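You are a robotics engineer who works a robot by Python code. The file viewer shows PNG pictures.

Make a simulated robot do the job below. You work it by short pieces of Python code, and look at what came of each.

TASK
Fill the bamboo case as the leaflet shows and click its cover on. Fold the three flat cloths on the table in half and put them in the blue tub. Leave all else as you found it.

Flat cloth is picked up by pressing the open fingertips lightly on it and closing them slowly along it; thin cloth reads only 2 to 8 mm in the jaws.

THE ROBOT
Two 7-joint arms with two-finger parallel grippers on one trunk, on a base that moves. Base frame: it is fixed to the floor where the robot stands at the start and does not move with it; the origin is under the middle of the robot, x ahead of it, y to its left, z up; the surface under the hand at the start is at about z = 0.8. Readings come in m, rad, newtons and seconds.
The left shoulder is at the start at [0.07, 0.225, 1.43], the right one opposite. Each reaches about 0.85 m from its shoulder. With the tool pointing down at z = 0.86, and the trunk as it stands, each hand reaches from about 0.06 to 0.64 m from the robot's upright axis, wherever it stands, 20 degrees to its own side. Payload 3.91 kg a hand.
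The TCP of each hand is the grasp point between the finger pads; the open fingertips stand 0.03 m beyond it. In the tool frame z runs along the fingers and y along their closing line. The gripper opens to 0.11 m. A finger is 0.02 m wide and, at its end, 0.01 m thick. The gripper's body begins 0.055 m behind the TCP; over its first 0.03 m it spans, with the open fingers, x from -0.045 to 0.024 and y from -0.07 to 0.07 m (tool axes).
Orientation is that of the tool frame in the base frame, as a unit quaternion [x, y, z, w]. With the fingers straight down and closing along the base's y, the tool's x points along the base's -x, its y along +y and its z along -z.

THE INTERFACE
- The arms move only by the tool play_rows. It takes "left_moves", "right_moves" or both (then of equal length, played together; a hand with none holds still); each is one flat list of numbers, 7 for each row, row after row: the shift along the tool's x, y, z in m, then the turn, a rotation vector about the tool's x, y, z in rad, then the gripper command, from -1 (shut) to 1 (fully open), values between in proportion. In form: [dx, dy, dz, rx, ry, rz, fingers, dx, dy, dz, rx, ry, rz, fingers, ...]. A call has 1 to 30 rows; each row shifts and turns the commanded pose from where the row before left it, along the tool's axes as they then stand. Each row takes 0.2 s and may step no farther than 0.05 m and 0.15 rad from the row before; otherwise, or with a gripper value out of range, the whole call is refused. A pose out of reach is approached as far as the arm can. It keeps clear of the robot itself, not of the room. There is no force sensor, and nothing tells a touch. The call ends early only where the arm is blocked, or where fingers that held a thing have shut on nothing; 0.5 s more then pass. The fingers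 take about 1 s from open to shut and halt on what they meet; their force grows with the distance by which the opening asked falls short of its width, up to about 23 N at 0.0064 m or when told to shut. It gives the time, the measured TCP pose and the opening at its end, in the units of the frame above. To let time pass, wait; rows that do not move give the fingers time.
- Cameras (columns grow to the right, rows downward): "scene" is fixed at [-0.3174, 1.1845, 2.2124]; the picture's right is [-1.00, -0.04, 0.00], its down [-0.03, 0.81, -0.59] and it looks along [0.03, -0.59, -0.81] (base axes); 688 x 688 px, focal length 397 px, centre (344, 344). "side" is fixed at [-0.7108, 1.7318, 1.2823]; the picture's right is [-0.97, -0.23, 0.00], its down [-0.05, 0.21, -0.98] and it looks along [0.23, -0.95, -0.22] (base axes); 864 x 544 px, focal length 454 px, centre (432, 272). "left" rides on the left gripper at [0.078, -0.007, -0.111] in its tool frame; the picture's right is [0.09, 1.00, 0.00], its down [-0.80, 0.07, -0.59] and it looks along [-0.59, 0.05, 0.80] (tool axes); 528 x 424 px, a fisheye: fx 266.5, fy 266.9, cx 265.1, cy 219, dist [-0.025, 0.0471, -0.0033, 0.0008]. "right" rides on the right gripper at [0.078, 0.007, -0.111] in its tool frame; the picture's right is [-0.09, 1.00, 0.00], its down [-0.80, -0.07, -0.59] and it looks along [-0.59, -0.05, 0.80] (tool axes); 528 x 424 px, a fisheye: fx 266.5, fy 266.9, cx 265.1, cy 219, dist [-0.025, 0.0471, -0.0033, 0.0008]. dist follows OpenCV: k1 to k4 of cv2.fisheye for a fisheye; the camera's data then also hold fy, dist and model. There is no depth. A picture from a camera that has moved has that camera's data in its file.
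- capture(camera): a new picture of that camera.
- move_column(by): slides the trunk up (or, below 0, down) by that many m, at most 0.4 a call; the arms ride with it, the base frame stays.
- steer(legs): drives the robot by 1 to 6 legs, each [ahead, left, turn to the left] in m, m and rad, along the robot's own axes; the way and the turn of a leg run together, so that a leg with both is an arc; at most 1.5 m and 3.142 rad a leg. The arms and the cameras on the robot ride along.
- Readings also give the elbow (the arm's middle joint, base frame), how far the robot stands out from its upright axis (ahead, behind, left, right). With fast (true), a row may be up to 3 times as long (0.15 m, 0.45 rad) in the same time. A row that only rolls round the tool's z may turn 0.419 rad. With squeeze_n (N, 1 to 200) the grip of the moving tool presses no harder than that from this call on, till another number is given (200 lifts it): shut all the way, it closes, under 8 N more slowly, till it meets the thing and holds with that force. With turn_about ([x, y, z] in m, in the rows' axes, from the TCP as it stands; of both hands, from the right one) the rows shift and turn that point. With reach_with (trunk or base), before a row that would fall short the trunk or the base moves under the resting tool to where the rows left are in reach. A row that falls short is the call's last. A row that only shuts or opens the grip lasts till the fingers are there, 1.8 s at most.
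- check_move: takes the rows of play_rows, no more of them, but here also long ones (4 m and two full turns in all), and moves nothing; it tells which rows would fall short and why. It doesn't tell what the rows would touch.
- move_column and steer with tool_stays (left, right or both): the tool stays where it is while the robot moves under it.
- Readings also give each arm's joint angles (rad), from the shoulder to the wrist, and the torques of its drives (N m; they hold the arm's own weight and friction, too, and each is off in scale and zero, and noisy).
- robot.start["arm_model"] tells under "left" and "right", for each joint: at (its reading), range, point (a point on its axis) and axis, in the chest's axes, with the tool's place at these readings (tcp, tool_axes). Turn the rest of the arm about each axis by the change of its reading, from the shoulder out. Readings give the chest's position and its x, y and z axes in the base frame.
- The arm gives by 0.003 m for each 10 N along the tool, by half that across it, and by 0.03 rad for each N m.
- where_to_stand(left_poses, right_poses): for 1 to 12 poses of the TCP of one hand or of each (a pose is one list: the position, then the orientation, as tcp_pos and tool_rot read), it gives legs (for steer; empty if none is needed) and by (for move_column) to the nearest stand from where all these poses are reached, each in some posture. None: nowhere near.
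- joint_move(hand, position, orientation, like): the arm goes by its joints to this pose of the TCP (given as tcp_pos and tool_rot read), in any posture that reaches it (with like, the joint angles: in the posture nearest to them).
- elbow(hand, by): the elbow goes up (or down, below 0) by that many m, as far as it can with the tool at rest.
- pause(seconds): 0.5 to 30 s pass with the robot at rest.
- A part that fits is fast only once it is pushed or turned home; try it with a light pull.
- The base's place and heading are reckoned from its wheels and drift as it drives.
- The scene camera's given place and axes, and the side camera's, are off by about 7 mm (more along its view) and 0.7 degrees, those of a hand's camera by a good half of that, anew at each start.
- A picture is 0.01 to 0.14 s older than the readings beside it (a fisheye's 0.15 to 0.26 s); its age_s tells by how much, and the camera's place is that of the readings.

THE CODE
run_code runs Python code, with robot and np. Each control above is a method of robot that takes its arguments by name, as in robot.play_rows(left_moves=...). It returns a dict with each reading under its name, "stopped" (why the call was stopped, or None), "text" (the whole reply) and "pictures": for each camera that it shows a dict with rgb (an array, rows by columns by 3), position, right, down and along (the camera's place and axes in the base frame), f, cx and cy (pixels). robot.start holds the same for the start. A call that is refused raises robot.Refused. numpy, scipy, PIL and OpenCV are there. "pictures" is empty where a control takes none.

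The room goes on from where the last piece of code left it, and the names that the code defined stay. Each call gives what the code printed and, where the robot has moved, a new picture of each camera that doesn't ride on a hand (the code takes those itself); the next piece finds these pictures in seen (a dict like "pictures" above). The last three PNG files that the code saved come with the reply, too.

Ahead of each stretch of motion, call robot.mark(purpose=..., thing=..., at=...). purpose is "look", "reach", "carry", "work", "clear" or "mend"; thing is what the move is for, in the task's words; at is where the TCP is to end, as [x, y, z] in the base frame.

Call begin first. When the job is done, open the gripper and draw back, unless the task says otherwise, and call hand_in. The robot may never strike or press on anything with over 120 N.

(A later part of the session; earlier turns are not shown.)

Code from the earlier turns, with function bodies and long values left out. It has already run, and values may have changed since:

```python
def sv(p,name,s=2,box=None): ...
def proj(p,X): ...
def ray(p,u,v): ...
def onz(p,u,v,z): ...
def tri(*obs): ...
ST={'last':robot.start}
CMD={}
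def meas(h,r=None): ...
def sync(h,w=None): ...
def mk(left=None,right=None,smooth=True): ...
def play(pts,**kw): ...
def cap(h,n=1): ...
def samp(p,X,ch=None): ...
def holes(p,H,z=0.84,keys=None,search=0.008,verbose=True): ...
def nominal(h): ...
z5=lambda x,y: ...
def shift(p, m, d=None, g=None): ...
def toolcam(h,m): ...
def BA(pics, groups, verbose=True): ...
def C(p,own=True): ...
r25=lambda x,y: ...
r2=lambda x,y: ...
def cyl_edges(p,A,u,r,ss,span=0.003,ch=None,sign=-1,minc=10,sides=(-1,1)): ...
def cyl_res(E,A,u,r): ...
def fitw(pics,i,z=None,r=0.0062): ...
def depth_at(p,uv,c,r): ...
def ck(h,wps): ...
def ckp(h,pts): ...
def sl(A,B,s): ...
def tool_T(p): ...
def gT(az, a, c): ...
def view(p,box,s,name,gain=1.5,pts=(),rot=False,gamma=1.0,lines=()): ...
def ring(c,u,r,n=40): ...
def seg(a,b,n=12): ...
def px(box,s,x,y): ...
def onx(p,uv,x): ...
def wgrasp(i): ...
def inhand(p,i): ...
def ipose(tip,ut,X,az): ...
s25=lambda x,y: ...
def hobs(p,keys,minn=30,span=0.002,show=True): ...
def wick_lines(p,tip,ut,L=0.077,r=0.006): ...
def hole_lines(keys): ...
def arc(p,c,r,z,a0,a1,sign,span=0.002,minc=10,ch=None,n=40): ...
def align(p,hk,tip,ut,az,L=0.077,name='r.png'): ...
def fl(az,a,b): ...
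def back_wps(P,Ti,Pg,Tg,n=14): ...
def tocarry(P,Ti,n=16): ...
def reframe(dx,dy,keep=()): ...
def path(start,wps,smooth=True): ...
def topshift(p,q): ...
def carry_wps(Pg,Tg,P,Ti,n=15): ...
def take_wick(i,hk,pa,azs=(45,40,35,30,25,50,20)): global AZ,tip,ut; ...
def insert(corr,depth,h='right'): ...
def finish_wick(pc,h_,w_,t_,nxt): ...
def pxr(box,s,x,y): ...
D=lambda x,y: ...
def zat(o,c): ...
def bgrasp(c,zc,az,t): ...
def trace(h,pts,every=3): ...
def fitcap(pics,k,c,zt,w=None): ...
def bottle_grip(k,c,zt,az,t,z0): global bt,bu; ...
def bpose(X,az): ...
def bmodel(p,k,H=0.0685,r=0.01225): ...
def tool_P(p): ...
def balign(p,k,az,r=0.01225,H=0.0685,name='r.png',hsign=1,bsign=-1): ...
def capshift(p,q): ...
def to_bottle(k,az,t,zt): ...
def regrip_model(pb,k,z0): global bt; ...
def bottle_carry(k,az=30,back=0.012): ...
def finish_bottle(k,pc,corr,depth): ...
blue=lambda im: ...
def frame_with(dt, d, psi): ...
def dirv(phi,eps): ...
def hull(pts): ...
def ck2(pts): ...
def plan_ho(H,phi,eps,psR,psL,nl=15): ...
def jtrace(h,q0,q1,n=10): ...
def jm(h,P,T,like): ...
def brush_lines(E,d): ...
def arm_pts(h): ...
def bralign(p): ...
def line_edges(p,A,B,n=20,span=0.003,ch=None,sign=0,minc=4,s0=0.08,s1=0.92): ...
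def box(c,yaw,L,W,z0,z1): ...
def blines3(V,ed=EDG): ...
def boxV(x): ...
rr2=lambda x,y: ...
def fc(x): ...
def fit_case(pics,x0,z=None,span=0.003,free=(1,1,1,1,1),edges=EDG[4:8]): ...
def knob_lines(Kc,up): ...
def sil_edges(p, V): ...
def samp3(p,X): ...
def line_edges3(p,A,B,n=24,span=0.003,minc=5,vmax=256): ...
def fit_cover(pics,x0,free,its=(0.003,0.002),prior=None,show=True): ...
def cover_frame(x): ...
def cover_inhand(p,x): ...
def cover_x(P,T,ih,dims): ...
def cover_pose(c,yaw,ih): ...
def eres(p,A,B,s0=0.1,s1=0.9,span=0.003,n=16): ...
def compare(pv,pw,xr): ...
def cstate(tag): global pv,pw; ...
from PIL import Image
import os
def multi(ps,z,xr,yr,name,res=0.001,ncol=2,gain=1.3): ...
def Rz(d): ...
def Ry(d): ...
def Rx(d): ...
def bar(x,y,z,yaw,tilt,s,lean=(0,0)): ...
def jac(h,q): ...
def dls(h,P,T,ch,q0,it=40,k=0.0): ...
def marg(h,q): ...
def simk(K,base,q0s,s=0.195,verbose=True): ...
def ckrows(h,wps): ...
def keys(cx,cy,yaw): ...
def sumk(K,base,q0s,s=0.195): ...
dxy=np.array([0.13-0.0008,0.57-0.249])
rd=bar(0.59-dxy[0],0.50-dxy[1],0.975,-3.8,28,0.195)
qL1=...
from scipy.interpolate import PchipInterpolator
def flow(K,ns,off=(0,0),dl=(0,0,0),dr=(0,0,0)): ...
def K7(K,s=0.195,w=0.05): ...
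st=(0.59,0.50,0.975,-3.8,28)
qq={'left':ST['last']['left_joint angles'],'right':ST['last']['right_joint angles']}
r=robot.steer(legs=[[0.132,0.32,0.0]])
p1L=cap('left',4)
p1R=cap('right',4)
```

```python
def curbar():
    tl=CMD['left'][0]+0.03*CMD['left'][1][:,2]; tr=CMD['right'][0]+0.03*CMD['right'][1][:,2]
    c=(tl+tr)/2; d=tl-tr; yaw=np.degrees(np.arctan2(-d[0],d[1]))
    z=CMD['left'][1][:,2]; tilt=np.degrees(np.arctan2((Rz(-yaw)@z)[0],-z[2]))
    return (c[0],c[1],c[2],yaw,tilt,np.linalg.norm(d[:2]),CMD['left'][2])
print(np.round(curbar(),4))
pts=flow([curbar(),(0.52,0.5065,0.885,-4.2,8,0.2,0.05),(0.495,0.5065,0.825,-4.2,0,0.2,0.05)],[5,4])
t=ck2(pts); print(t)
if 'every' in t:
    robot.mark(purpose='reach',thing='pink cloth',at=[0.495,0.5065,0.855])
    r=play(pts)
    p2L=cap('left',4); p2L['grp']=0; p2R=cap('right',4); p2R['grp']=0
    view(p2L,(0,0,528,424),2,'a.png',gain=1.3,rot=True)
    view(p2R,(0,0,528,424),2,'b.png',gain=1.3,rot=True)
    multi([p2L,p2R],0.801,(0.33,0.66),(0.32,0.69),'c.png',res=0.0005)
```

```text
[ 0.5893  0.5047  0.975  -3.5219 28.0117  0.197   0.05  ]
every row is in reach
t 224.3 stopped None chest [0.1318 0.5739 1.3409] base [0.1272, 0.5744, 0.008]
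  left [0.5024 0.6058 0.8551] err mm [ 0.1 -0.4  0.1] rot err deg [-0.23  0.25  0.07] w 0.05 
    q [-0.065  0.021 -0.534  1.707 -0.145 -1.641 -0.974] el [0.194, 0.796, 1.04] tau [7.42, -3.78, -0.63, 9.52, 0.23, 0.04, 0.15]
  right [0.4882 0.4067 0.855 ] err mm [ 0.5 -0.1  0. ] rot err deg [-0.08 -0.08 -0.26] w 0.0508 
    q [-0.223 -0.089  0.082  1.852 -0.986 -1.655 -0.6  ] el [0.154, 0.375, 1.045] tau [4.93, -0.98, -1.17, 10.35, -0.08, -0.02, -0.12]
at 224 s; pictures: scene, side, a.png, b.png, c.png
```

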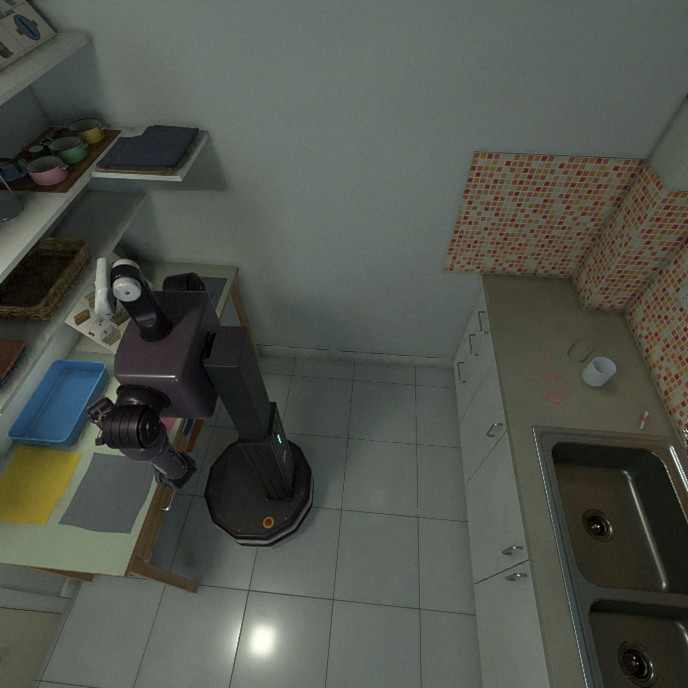

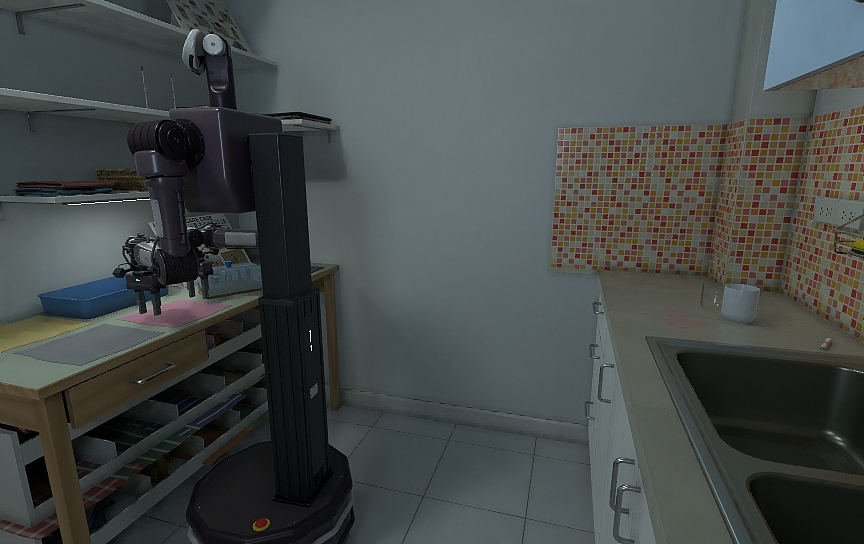

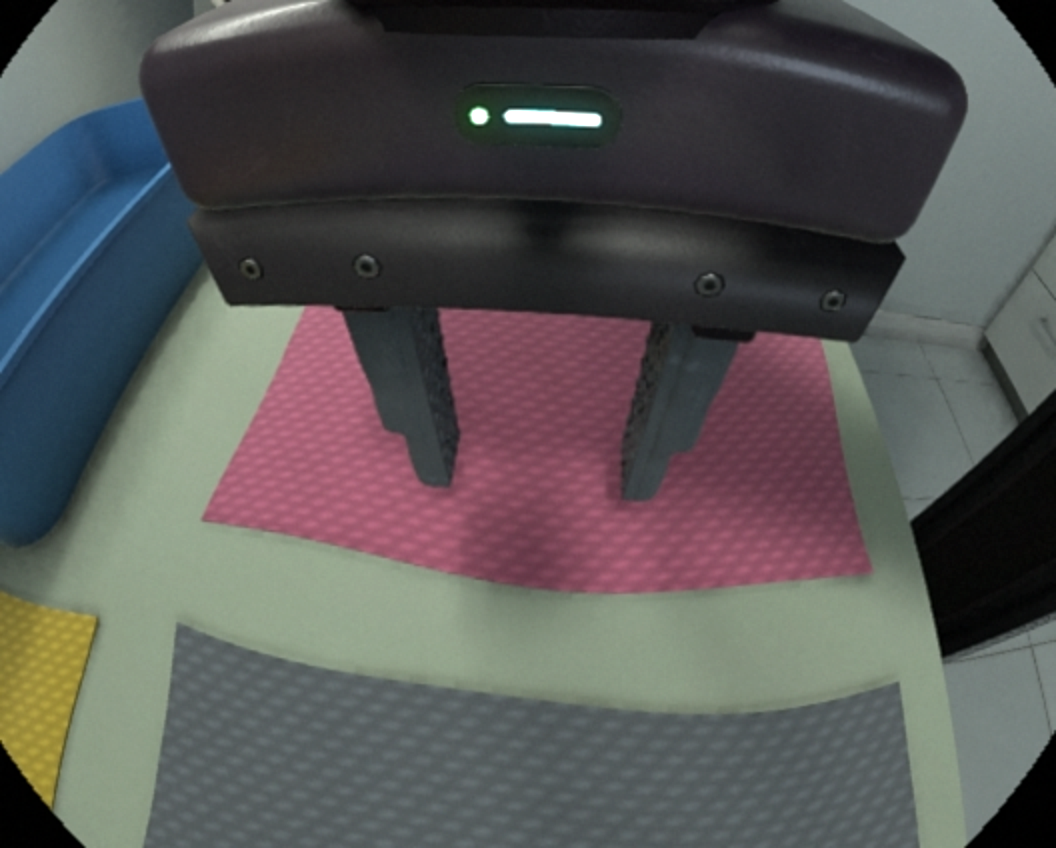

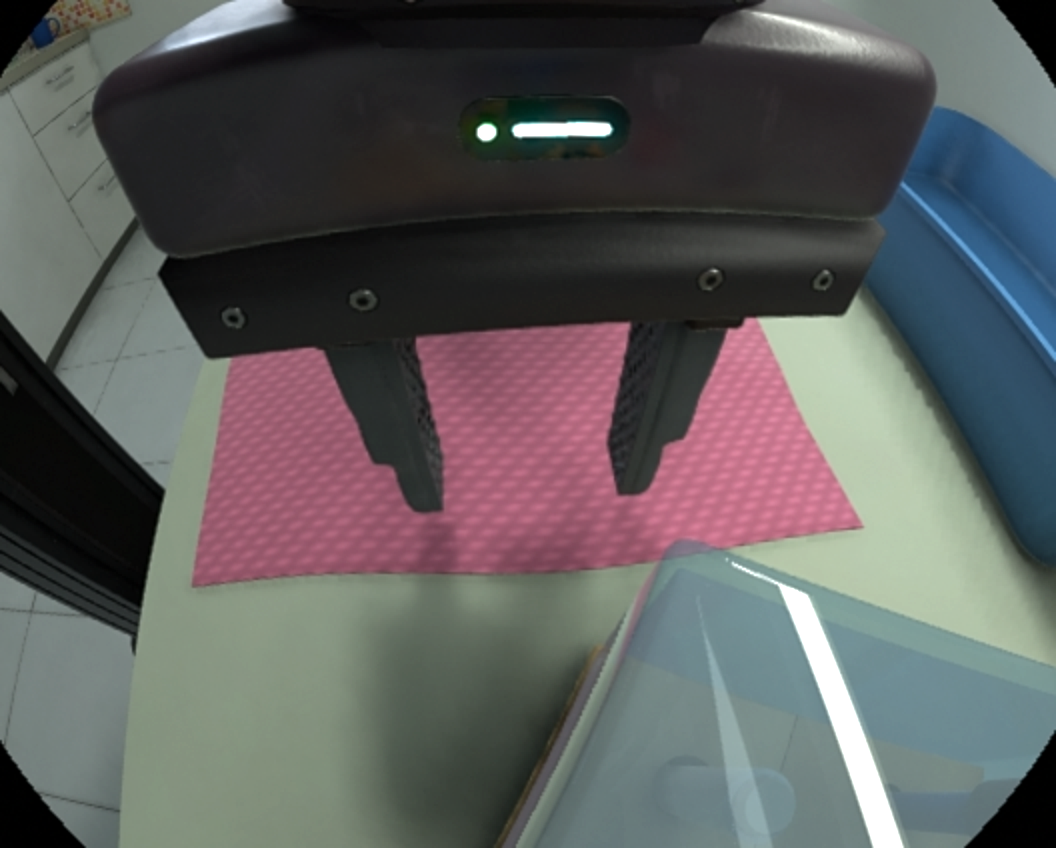

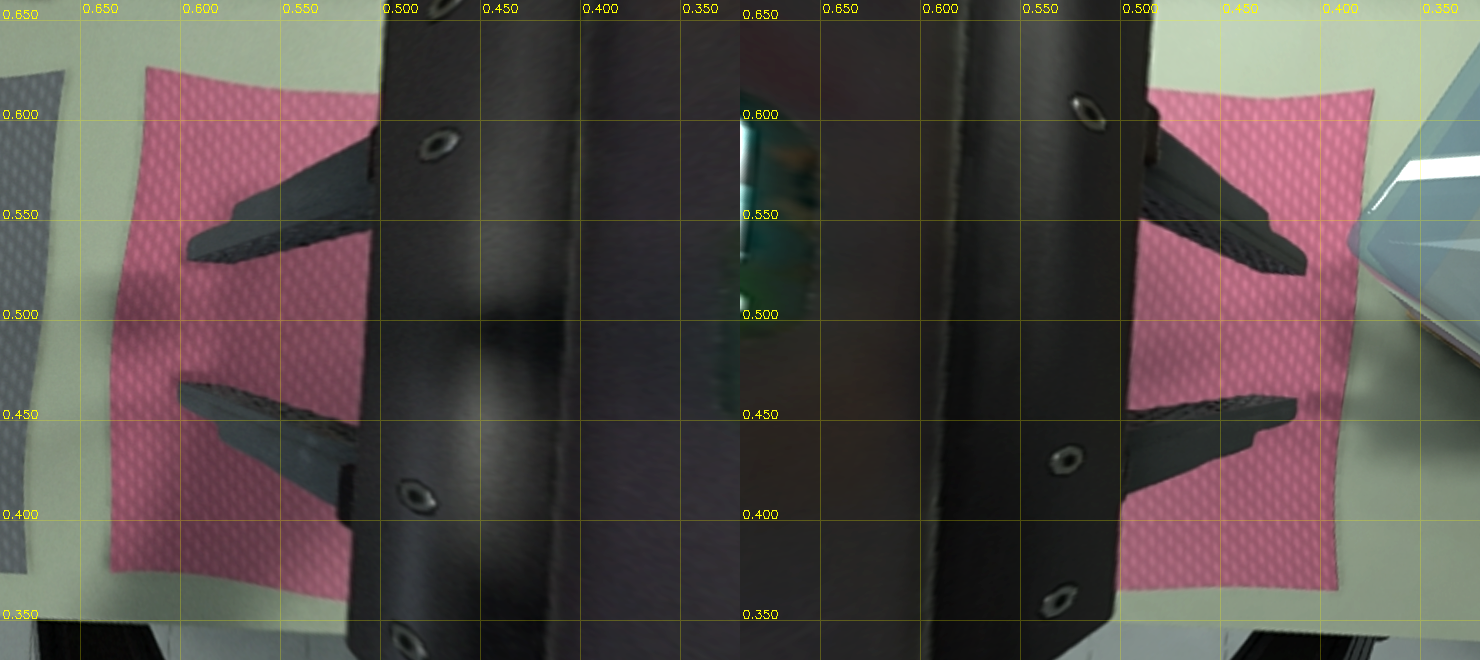

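```python
pts=flow([curbar(),(0.4957,0.5068,0.806,-4.5,0,0.2,0.05),(0.4957,0.5068,0.7993,-4.5,0,0.2,0.05)],[2,2])
robot.mark(purpose='reach',thing='pink cloth',at=[0.4957,0.5068,0.829])
r=play(pts)
p3L=cap('left',2); p3L['grp']=0; p3R=cap('right',2); p3R['grp']=0
def both(pl,pr,name='a.png',s=1.6,gain=1.3,box=(0,0,528,300)):
    view(pl,box,s,'t1.png',gain=gain,rot=True); view(pr,box,s,'t2.png',gain=gain,rot=True)
    Image.fromarray(np.hstack([np.array(Image.open('t1.png').convert('RGB')),np.array(Image.open('t2.png').convert('RGB'))])).save(name)
    os.remove('t1.png'); os.remove('t2.png')
both(p3L,p3R)
```

```text
t 226.1 stopped None chest [0.1299 0.5741 1.341 ] base [0.1272, 0.5744, 0.008]
  left [0.5031 0.6063 0.8315] err mm [-0.4 -0.2  2.2] rot err deg [ 0.    0.   -0.12] w 0.05 
    q [-0.051  0.03  -0.543  1.634 -0.147 -1.574 -0.97 ] el [0.198, 0.799, 1.04] tau [6.71, -3.69, -0.61, 6.51, 0.14, 0.25, 0.1]
  right [0.488  0.4065 0.8316] err mm [ 0.1 -0.6  2.3] rot err deg [0.08 0.08 0.2 ] w 0.0494 
    q [-0.208 -0.002  0.024  1.775 -0.962 -1.564 -0.548] el [0.159, 0.349, 1.043] tau [4.41, 0.26, -0.69, 7.61, 0.15, 0.83, -0.03]
at 226 s; pictures: scene, side, a.png
```

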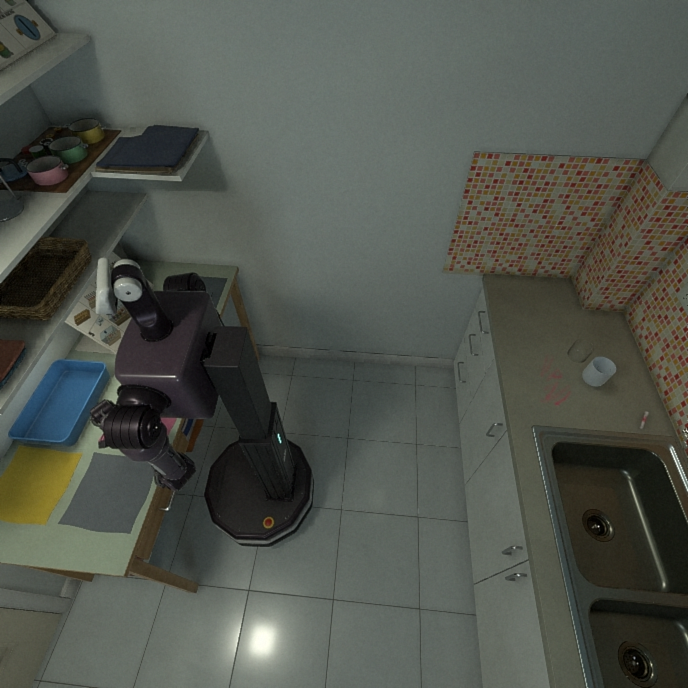

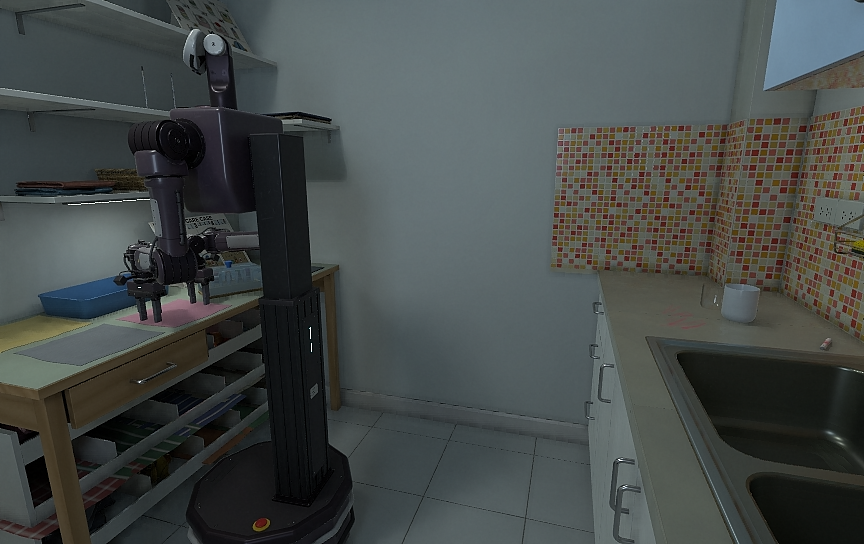

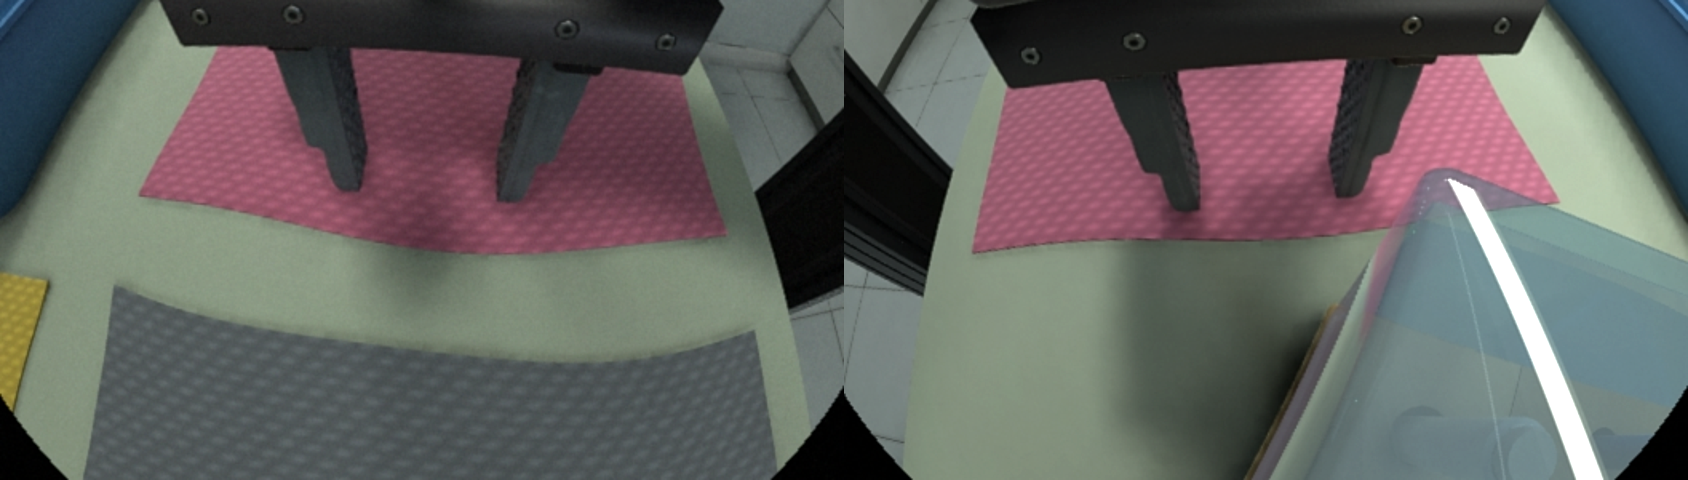

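```python
def pinch(c,zc=0.8002,w0=0.05):
    W={'left':[],'right':[]}
    ws=list(np.arange(w0-0.005,0.014,-0.005))+[0.008,0.0,0.0]
    for i,w in enumerate(ws):
        b=bar(c[0],c[1],zc,c[3],0,c[5])
        for h in W: W[h].append((b[h][0],b[h][1],float(w),1))
    return mk(left=W['left'],right=W['right'],smooth=False)
robot.mark(purpose='work',thing='pink cloth',at=[0.4957,0.5068,0.83])
r=play(pinch(curbar()),squeeze_n=200)
p4L=cap('left',2); p4L['grp']=0; p4R=cap('right',2); p4R['grp']=0
both(p4L,p4R)
```

```text
t 230.6 stopped None chest [0.1308 0.574  1.3409] base [0.1272, 0.5745, 0.008]
  left [0.503  0.6056 0.8315] err mm [-0.5 -0.9  1.3] rot err deg [ 0.23 -0.25  0.04] w 0.0024 
    q [-0.047  0.037 -0.555  1.635 -0.143 -1.574 -0.96 ] el [0.199, 0.8, 1.04] tau [7.14, -3.86, -0.34, 7.53, 0.17, 0.15, 0.12]
  right [0.4881 0.4066 0.8316] err mm [ 0.2 -0.5  1.4] rot err deg [-0.08 -0.08  0.2 ] w 0.0024 
    q [-0.211  0.007  0.016  1.78  -0.958 -1.56  -0.541] el [0.158, 0.347, 1.044] tau [4.82, -0.29, -0.25, 8.19, 0.05, 0.06, -0.09]
at 231 s; pictures: scene, side, a.png
```

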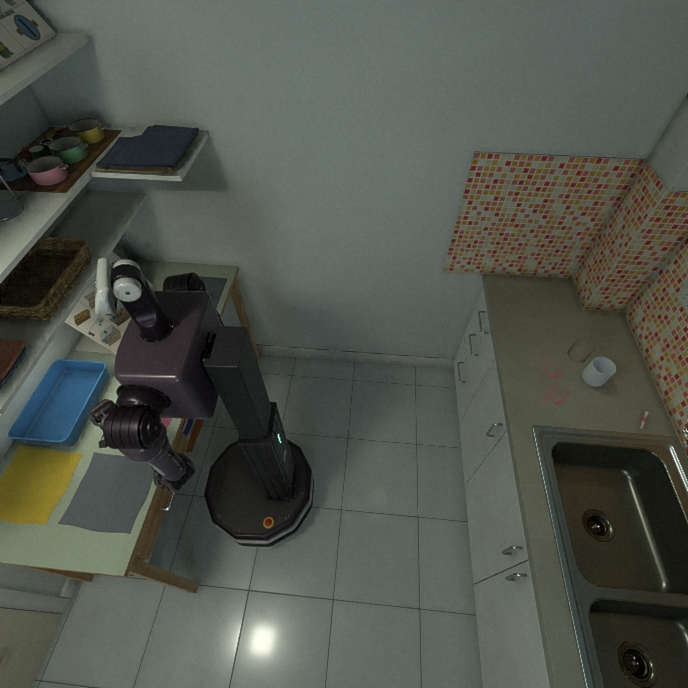

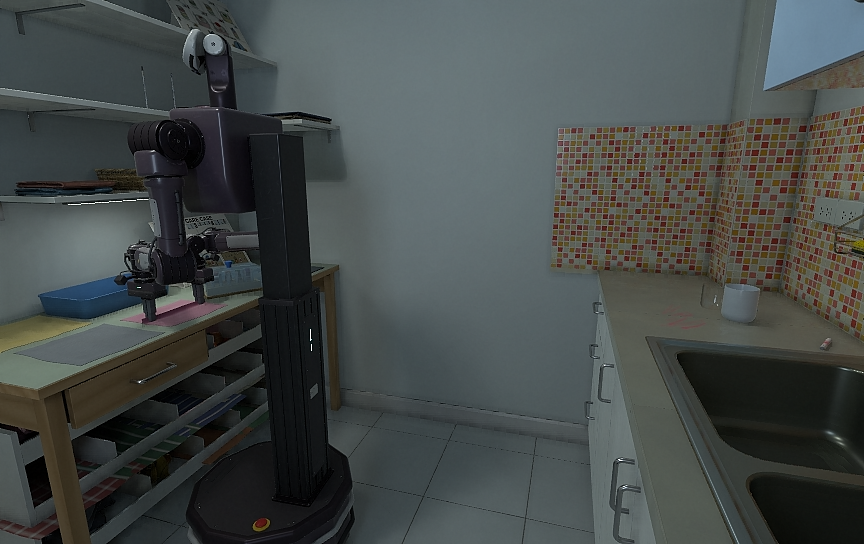

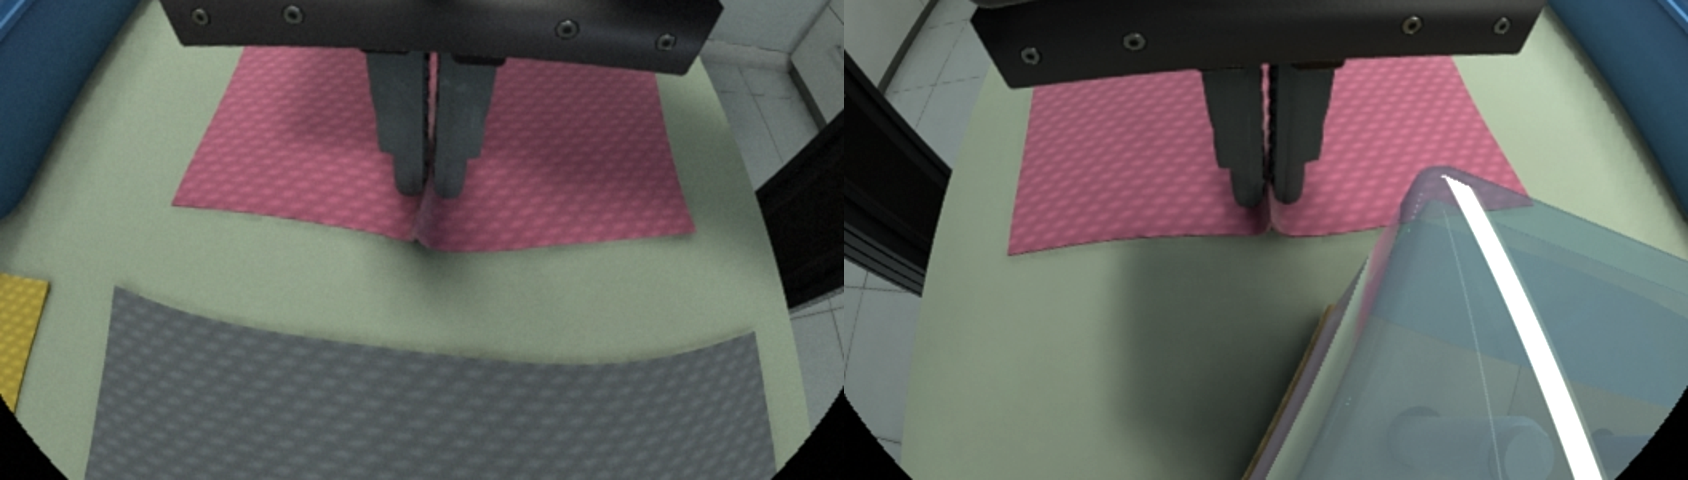

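```python
c=curbar(); S=c[5]
pts=flow([c,(c[0],c[1],0.85,c[3],0,S,0),(0.52,0.503,0.915,-4,9,S,0),(0.60,0.485,0.975,-2.5,30,S,0)],[4,4,5])
t=ck2(pts); print(t)
if 'every' in t:
    robot.mark(purpose='work',thing='pink cloth',at=[0.585,0.485,1.0])
    r=play(pts)
    p5L=cap('left',2); p5L['grp']=0; p5R=cap('right',2); p5R['grp']=0
    both(p5L,p5R)
    sd=robot.capture(camera='side')['pictures']['side']; sv(sd,'b.png',s=6,box=(30,190,270,340))
```

```text
every row is in reach
t 235.2 stopped None chest [0.1323 0.5736 1.3402] base [0.1272, 0.5744, 0.008]
  left [0.59   0.5853 1.0007] err mm [ 0.6 -0.3 -0.3] rot err deg [-0.23  0.08 -0.08] w 0.0024 
    q [ 0.257  0.26  -0.812  1.967 -0.138 -1.573 -0.637] el [0.283, 0.864, 1.06] tau [11.25, -3.3, 2.69, 8.24, 0.66, 0.35, 0.15]
  right [0.5815 0.3861 0.9998] err mm [ 0.8  0.4 -1.2] rot err deg [-0.21  0.18  0.18] w 0.0024 
    q [-0.197  0.164 -0.072  2.204 -0.471 -1.466 -0.899] el [0.163, 0.302, 1.046] tau [5.39, 0.4, 1.34, 10.95, 0.33, 0.69, -0.12]
at 236 s; pictures: scene, side, a.png, b.png
```

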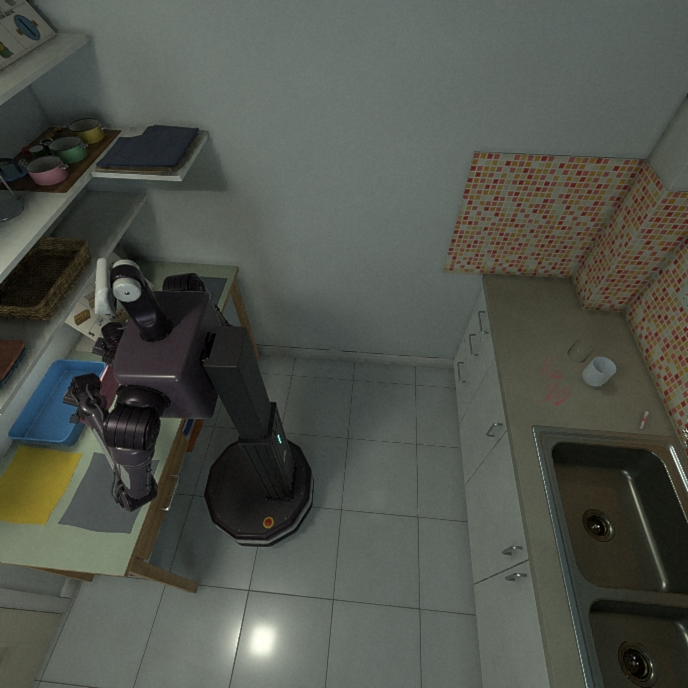

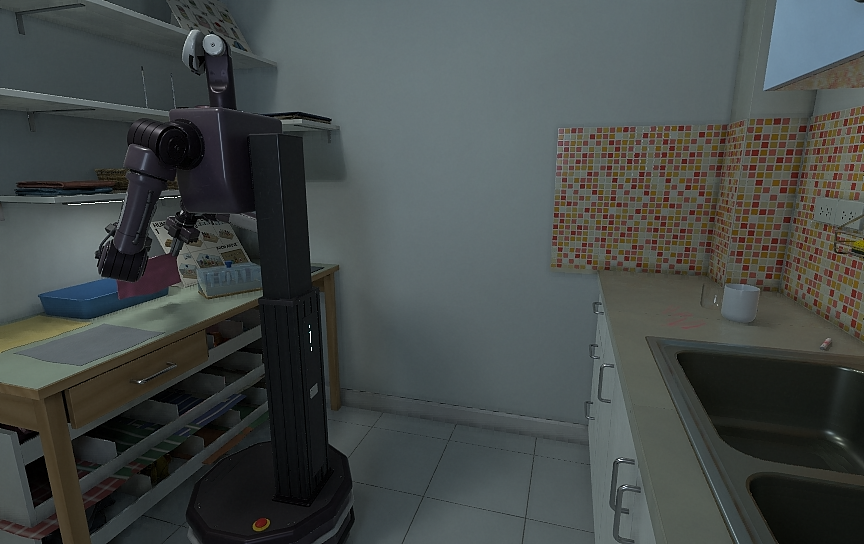

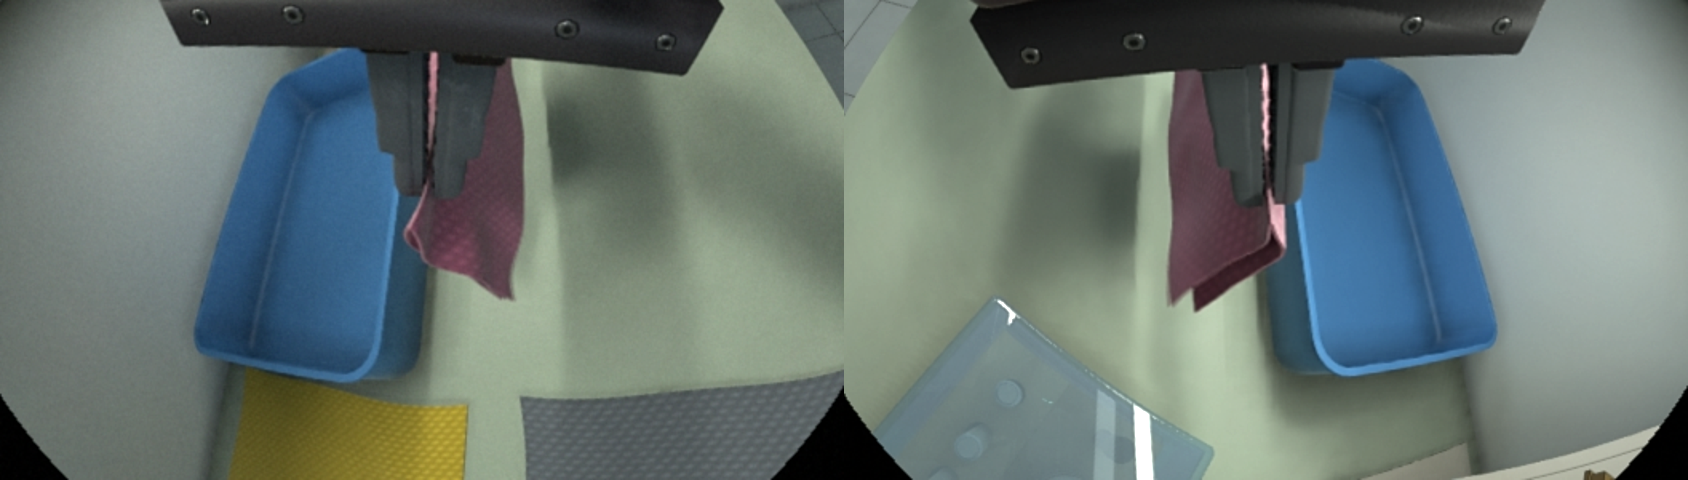

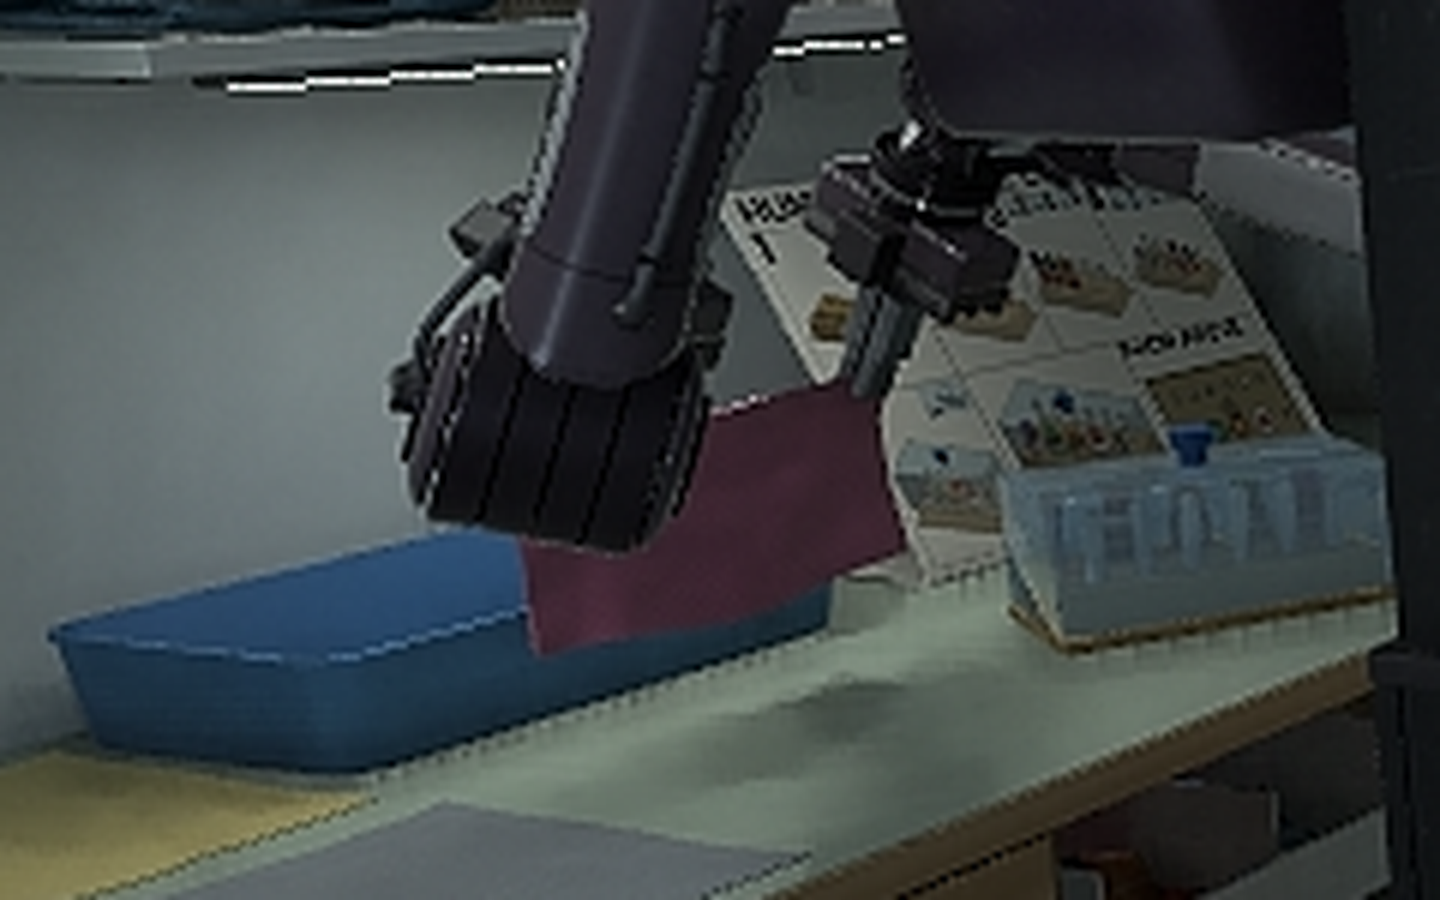

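```python
def bpx(x,y,s=1.6,box=(0,0,528,300)): return (box[2]-x/s-0.5,box[3]-y/s-0.5)
tr=meas('right')[0]+0.03*meas('right')[1][:,2]
print('right tip',np.round(tr,3),'proj side',proj(sd,tr),'seen',(865/6+30,397/6+190))
off=np.array(proj(sd,tr)).ravel()-np.array((865/6+30-0.5,397/6+190-0.5)); print(off)
print(tri((p5L,*bpx(513,298)),(sd,541/6+30-0.5+off[0],655/6+190-0.5+off[1])))
print(tri((p5R,*bpx(1171-844,304)),(sd,906/6+30-0.5+off[0],548/6+190-0.5+off[1])))
for z in (0.85,0.86,0.87): print(z,onz(p5L,*bpx(513,298),z),onz(p5R,*bpx(1171-844,304),z),onz(p5R,*bpx(1196-844,311),z))
multi([p5L,p5R],0.871,(0.55,0.96),(0.26,0.70),'c.png',res=0.0006)
multi([p5L,p5R],0.804,(0.55,0.96),(0.26,0.70),'b.png',res=0.0006)
```

```text
right tip [0.596 0.385 0.974] proj side [168.2485 258.173 ] seen (174.16666666666666, 256.1666666666667)
[-5.4182  2.5063]
(array([0.6064, 0.6068, 0.8745]), [array([ 2. , -2.7]), array([ 1.1, -0.2])])
(array([0.5961, 0.3644, 0.8738]), [array([-3.2,  2.5]), array([1.1, 0.3])])
0.85 [0.6124 0.5976 0.85  ] [0.6012 0.3676 0.85  ] [0.6172 0.3638 0.85  ]
0.86 [0.6092 0.6004 0.86  ] [0.5978 0.3652 0.86  ] [0.6131 0.3616 0.86  ]
0.87 [0.6059 0.6032 0.87  ] [0.5943 0.3629 0.87  ] [0.609  0.3594 0.87  ]
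at 236 s; pictures: c.png, b.png
```

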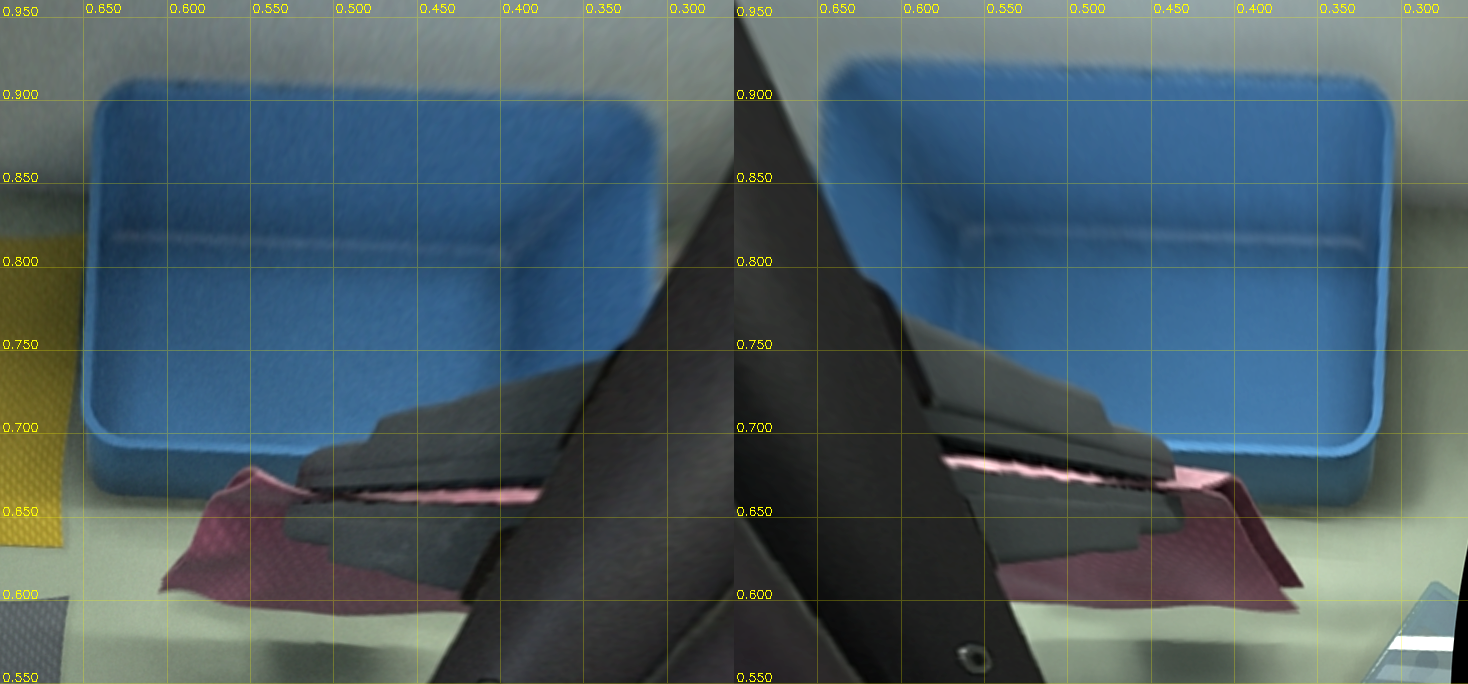

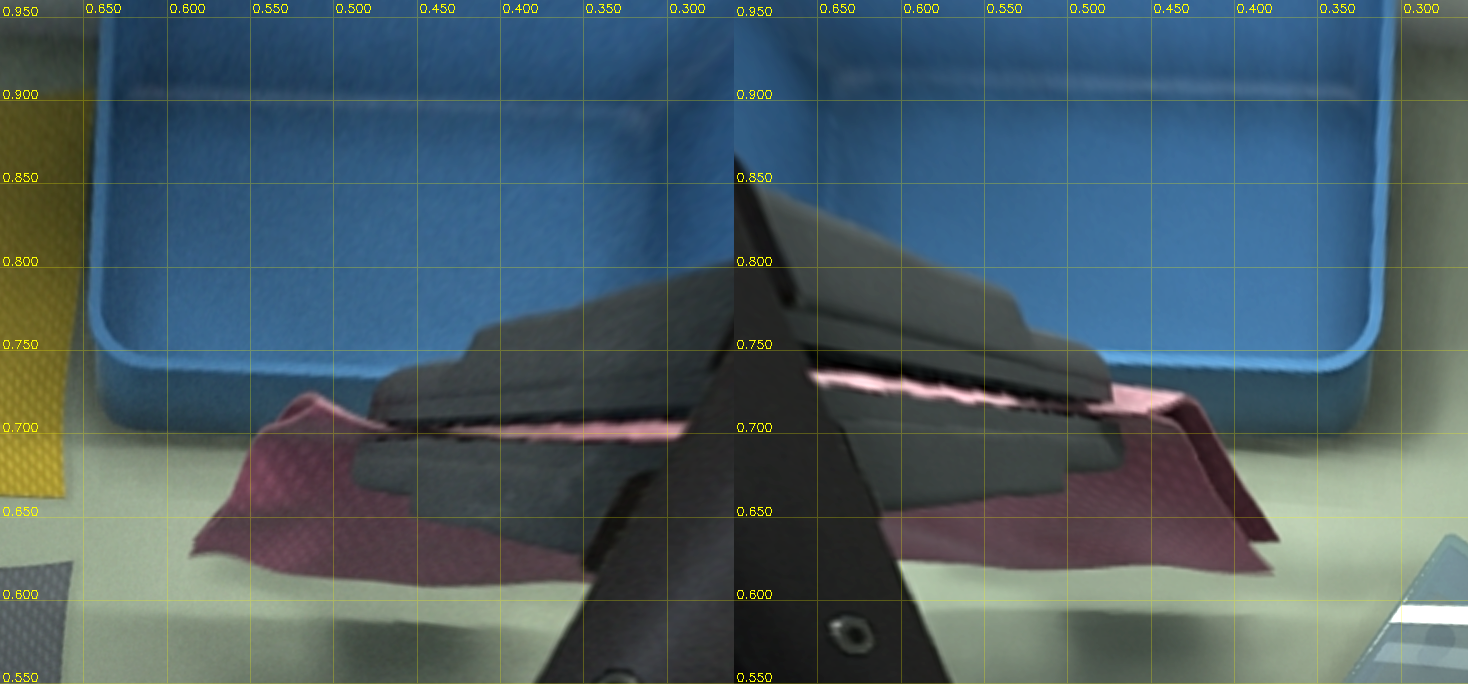

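```python
u,v=340/6+30-0.5+off[0],82/6+190-0.5+off[1]
o,d=ray(sd,u,v) if len(ray(sd,u,v))==2 else (np.array(sd['position']),ray(sd,u,v))
for x in (0.66,0.70,0.75): print(np.round(o+d*(x-o[0])/d[0],3))
TY=0.477
c=curbar()
pts=flow([c,(0.70,TY+0.002,0.99,-2,46,S,0),(0.79,TY,0.963,-2,50,S,0),(0.866,TY-0.002,0.919,-2,46,S,0)],[4,3,6])
t=ck2(pts); print(t)
if 'every' in t:
    robot.mark(purpose='carry',thing='pink cloth',at=[0.845,TY,0.94])
    r=play(pts)
    p6L=cap('left',2); p6L['grp']=0; p6R=cap('right',2); p6R['grp']=0
    both(p6L,p6R)
    sd=robot.capture(camera='side')['pictures']['side']; sv(sd,'b.png',s=6,box=(10,190,250,340))
```

```text
[0.66  0.625 1.178]
[0.7   0.592 1.175]
[0.75  0.552 1.172]
every row is in reach
t 240.5 stopped None chest [0.1352 0.5732 1.3414] base [0.1272, 0.5744, 0.008]
  left [0.8489 0.5739 0.9385] err mm [ 1.  -1.8 -1.3] rot err deg [0.25 0.05 0.17] w 0.0024 
    q [ 0.841  0.026 -1.026  0.852 -0.086 -0.822 -0.513] el [0.427, 0.793, 1.149] tau [19.87, -3.14, 4.55, 7.02, 1.41, 0.47, 0.1]
  right [0.841  0.3762 0.9398] err mm [ 0.1  0.4 -0. ] rot err deg [-0.2   0.05 -0.02] w 0.0024 
    q [ 0.518  0.323 -0.503  1.21  -0.148 -0.813 -0.86 ] el [0.36, 0.266, 1.101] tau [14.35, 1.51, 5.15, 9.75, 1.0, 1.0, -0.11]
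at 241 s; pictures: scene, side, a.png, b.png
```

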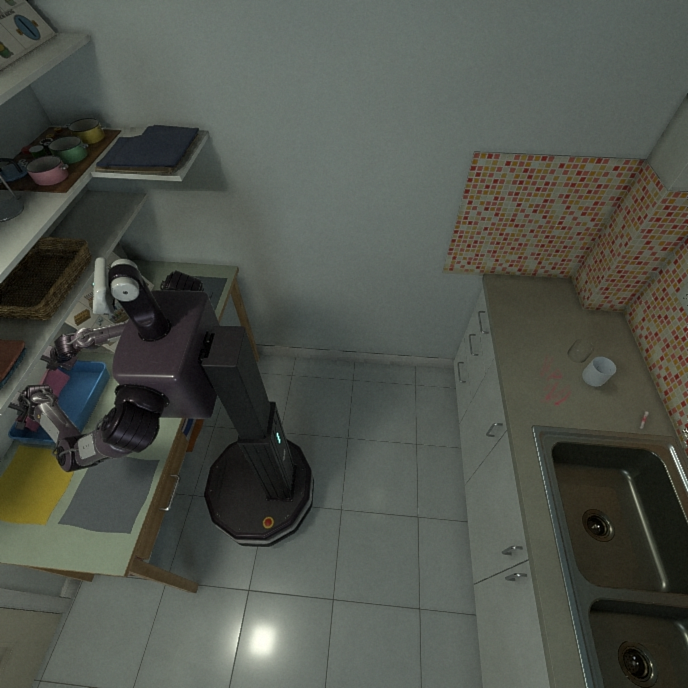

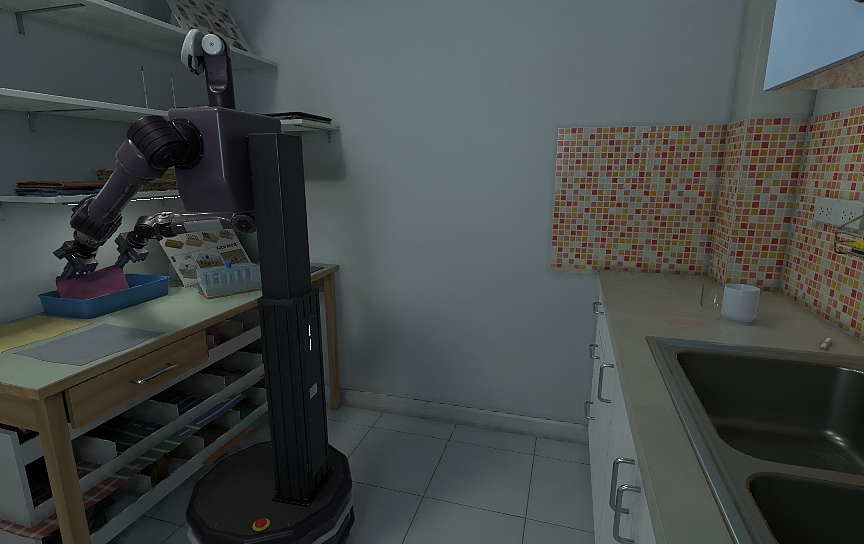

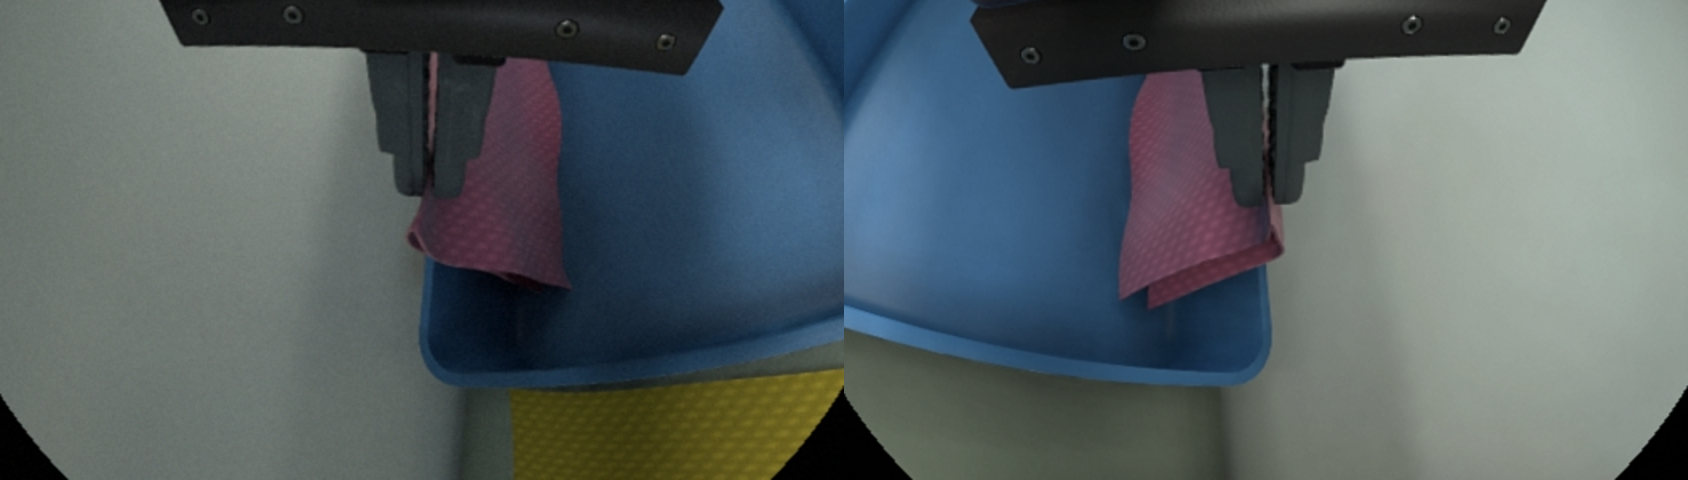

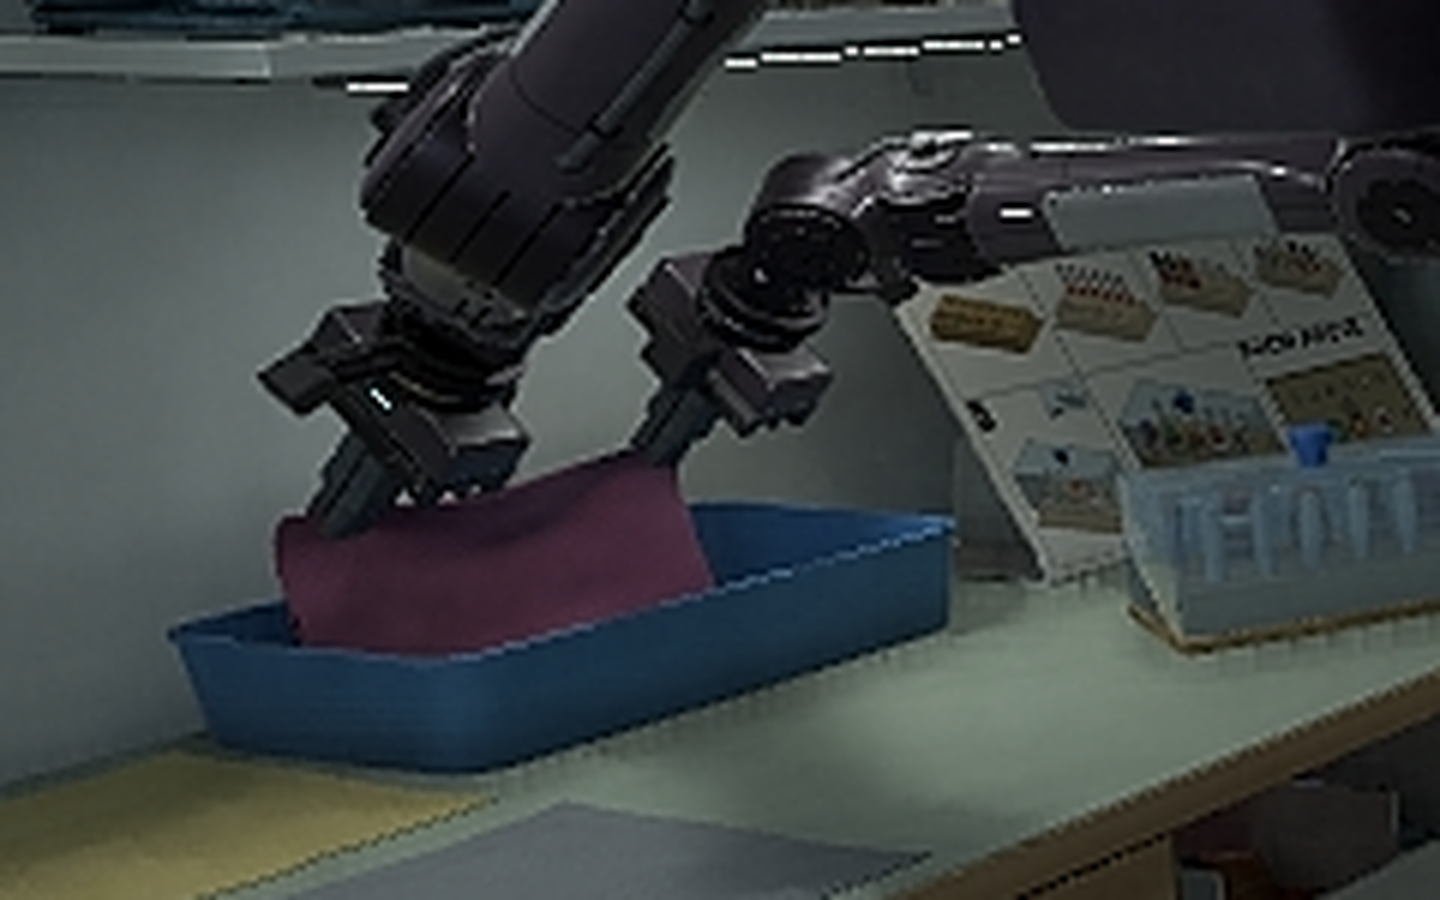

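```python
print(onz(p6L,*bpx(570,289),0.817),onz(p6R,*bpx(1120-844,299),0.817),onz(p6R,*bpx(1149-844,308),0.817))
def lay(dz=0.0,dx=0.0):
    return [(0.861+dx,TY-0.002,0.902+dz,-2,44,S,0),(0.836+dx,TY-0.001,0.889+dz,-2,39,S,0),(0.811+dx,TY,0.871+dz,-2,33,S,0),(0.789+dx,TY,0.850+dz,-2,27,S,0),(0.771+dx,TY+0.001,0.827+dz,-2,19,S,0),(0.764+dx,TY+0.001,0.818+dz,-2,17,S,0)]
pts=flow([curbar()]+lay(),[2,2,2,2,2,2])
t=ck2(pts); print(t)
if 'every' in t:
    robot.mark(purpose='carry',thing='pink cloth',at=[0.755,TY,0.847])
    r=play(pts)
    p7L=cap('left',2); p7L['grp']=0; p7R=cap('right',2); p7R['grp']=0
    both(p7L,p7R)
    multi([p7L,p7R],0.807,(0.66,0.93),(0.29,0.67),'c.png',res=0.0005)
    sd=robot.capture(camera='side')['pictures']['side']; sv(sd,'b.png',s=6,box=(10,190,250,340))
```

```text
[0.8644 0.5946 0.817 ] [0.8585 0.3506 0.817 ] [0.8761 0.348  0.817 ]
every row is in reach
t 244.5 stopped None chest [0.135  0.5733 1.3414] base [0.1272, 0.5744, 0.008]
  left [0.7584 0.5782 0.847 ] err mm [-0.3 -0.   0.3] rot err deg [-0.13 -0.15  0.1 ] w 0.0024 
    q [ 0.757 -0.089 -0.705  0.681 -0.475 -1.028 -0.515] el [0.412, 0.763, 1.136] tau [19.22, -4.38, 2.68, 7.45, 0.56, 0.08, 0.12]
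  right [0.7522 0.3789 0.8463] err mm [ 0.5  0.5 -0.4] rot err deg [-0.13 -0.15  0.1 ] w 0.0024 
    q [ 0.473  0.192 -0.274  1.068 -0.527 -1.134 -0.801] el [0.353, 0.299, 1.087] tau [13.19, 0.65, 2.83, 10.31, 0.35, 0.28, -0.11]
at 245 s; pictures: scene, side, a.png, c.png, b.png
```

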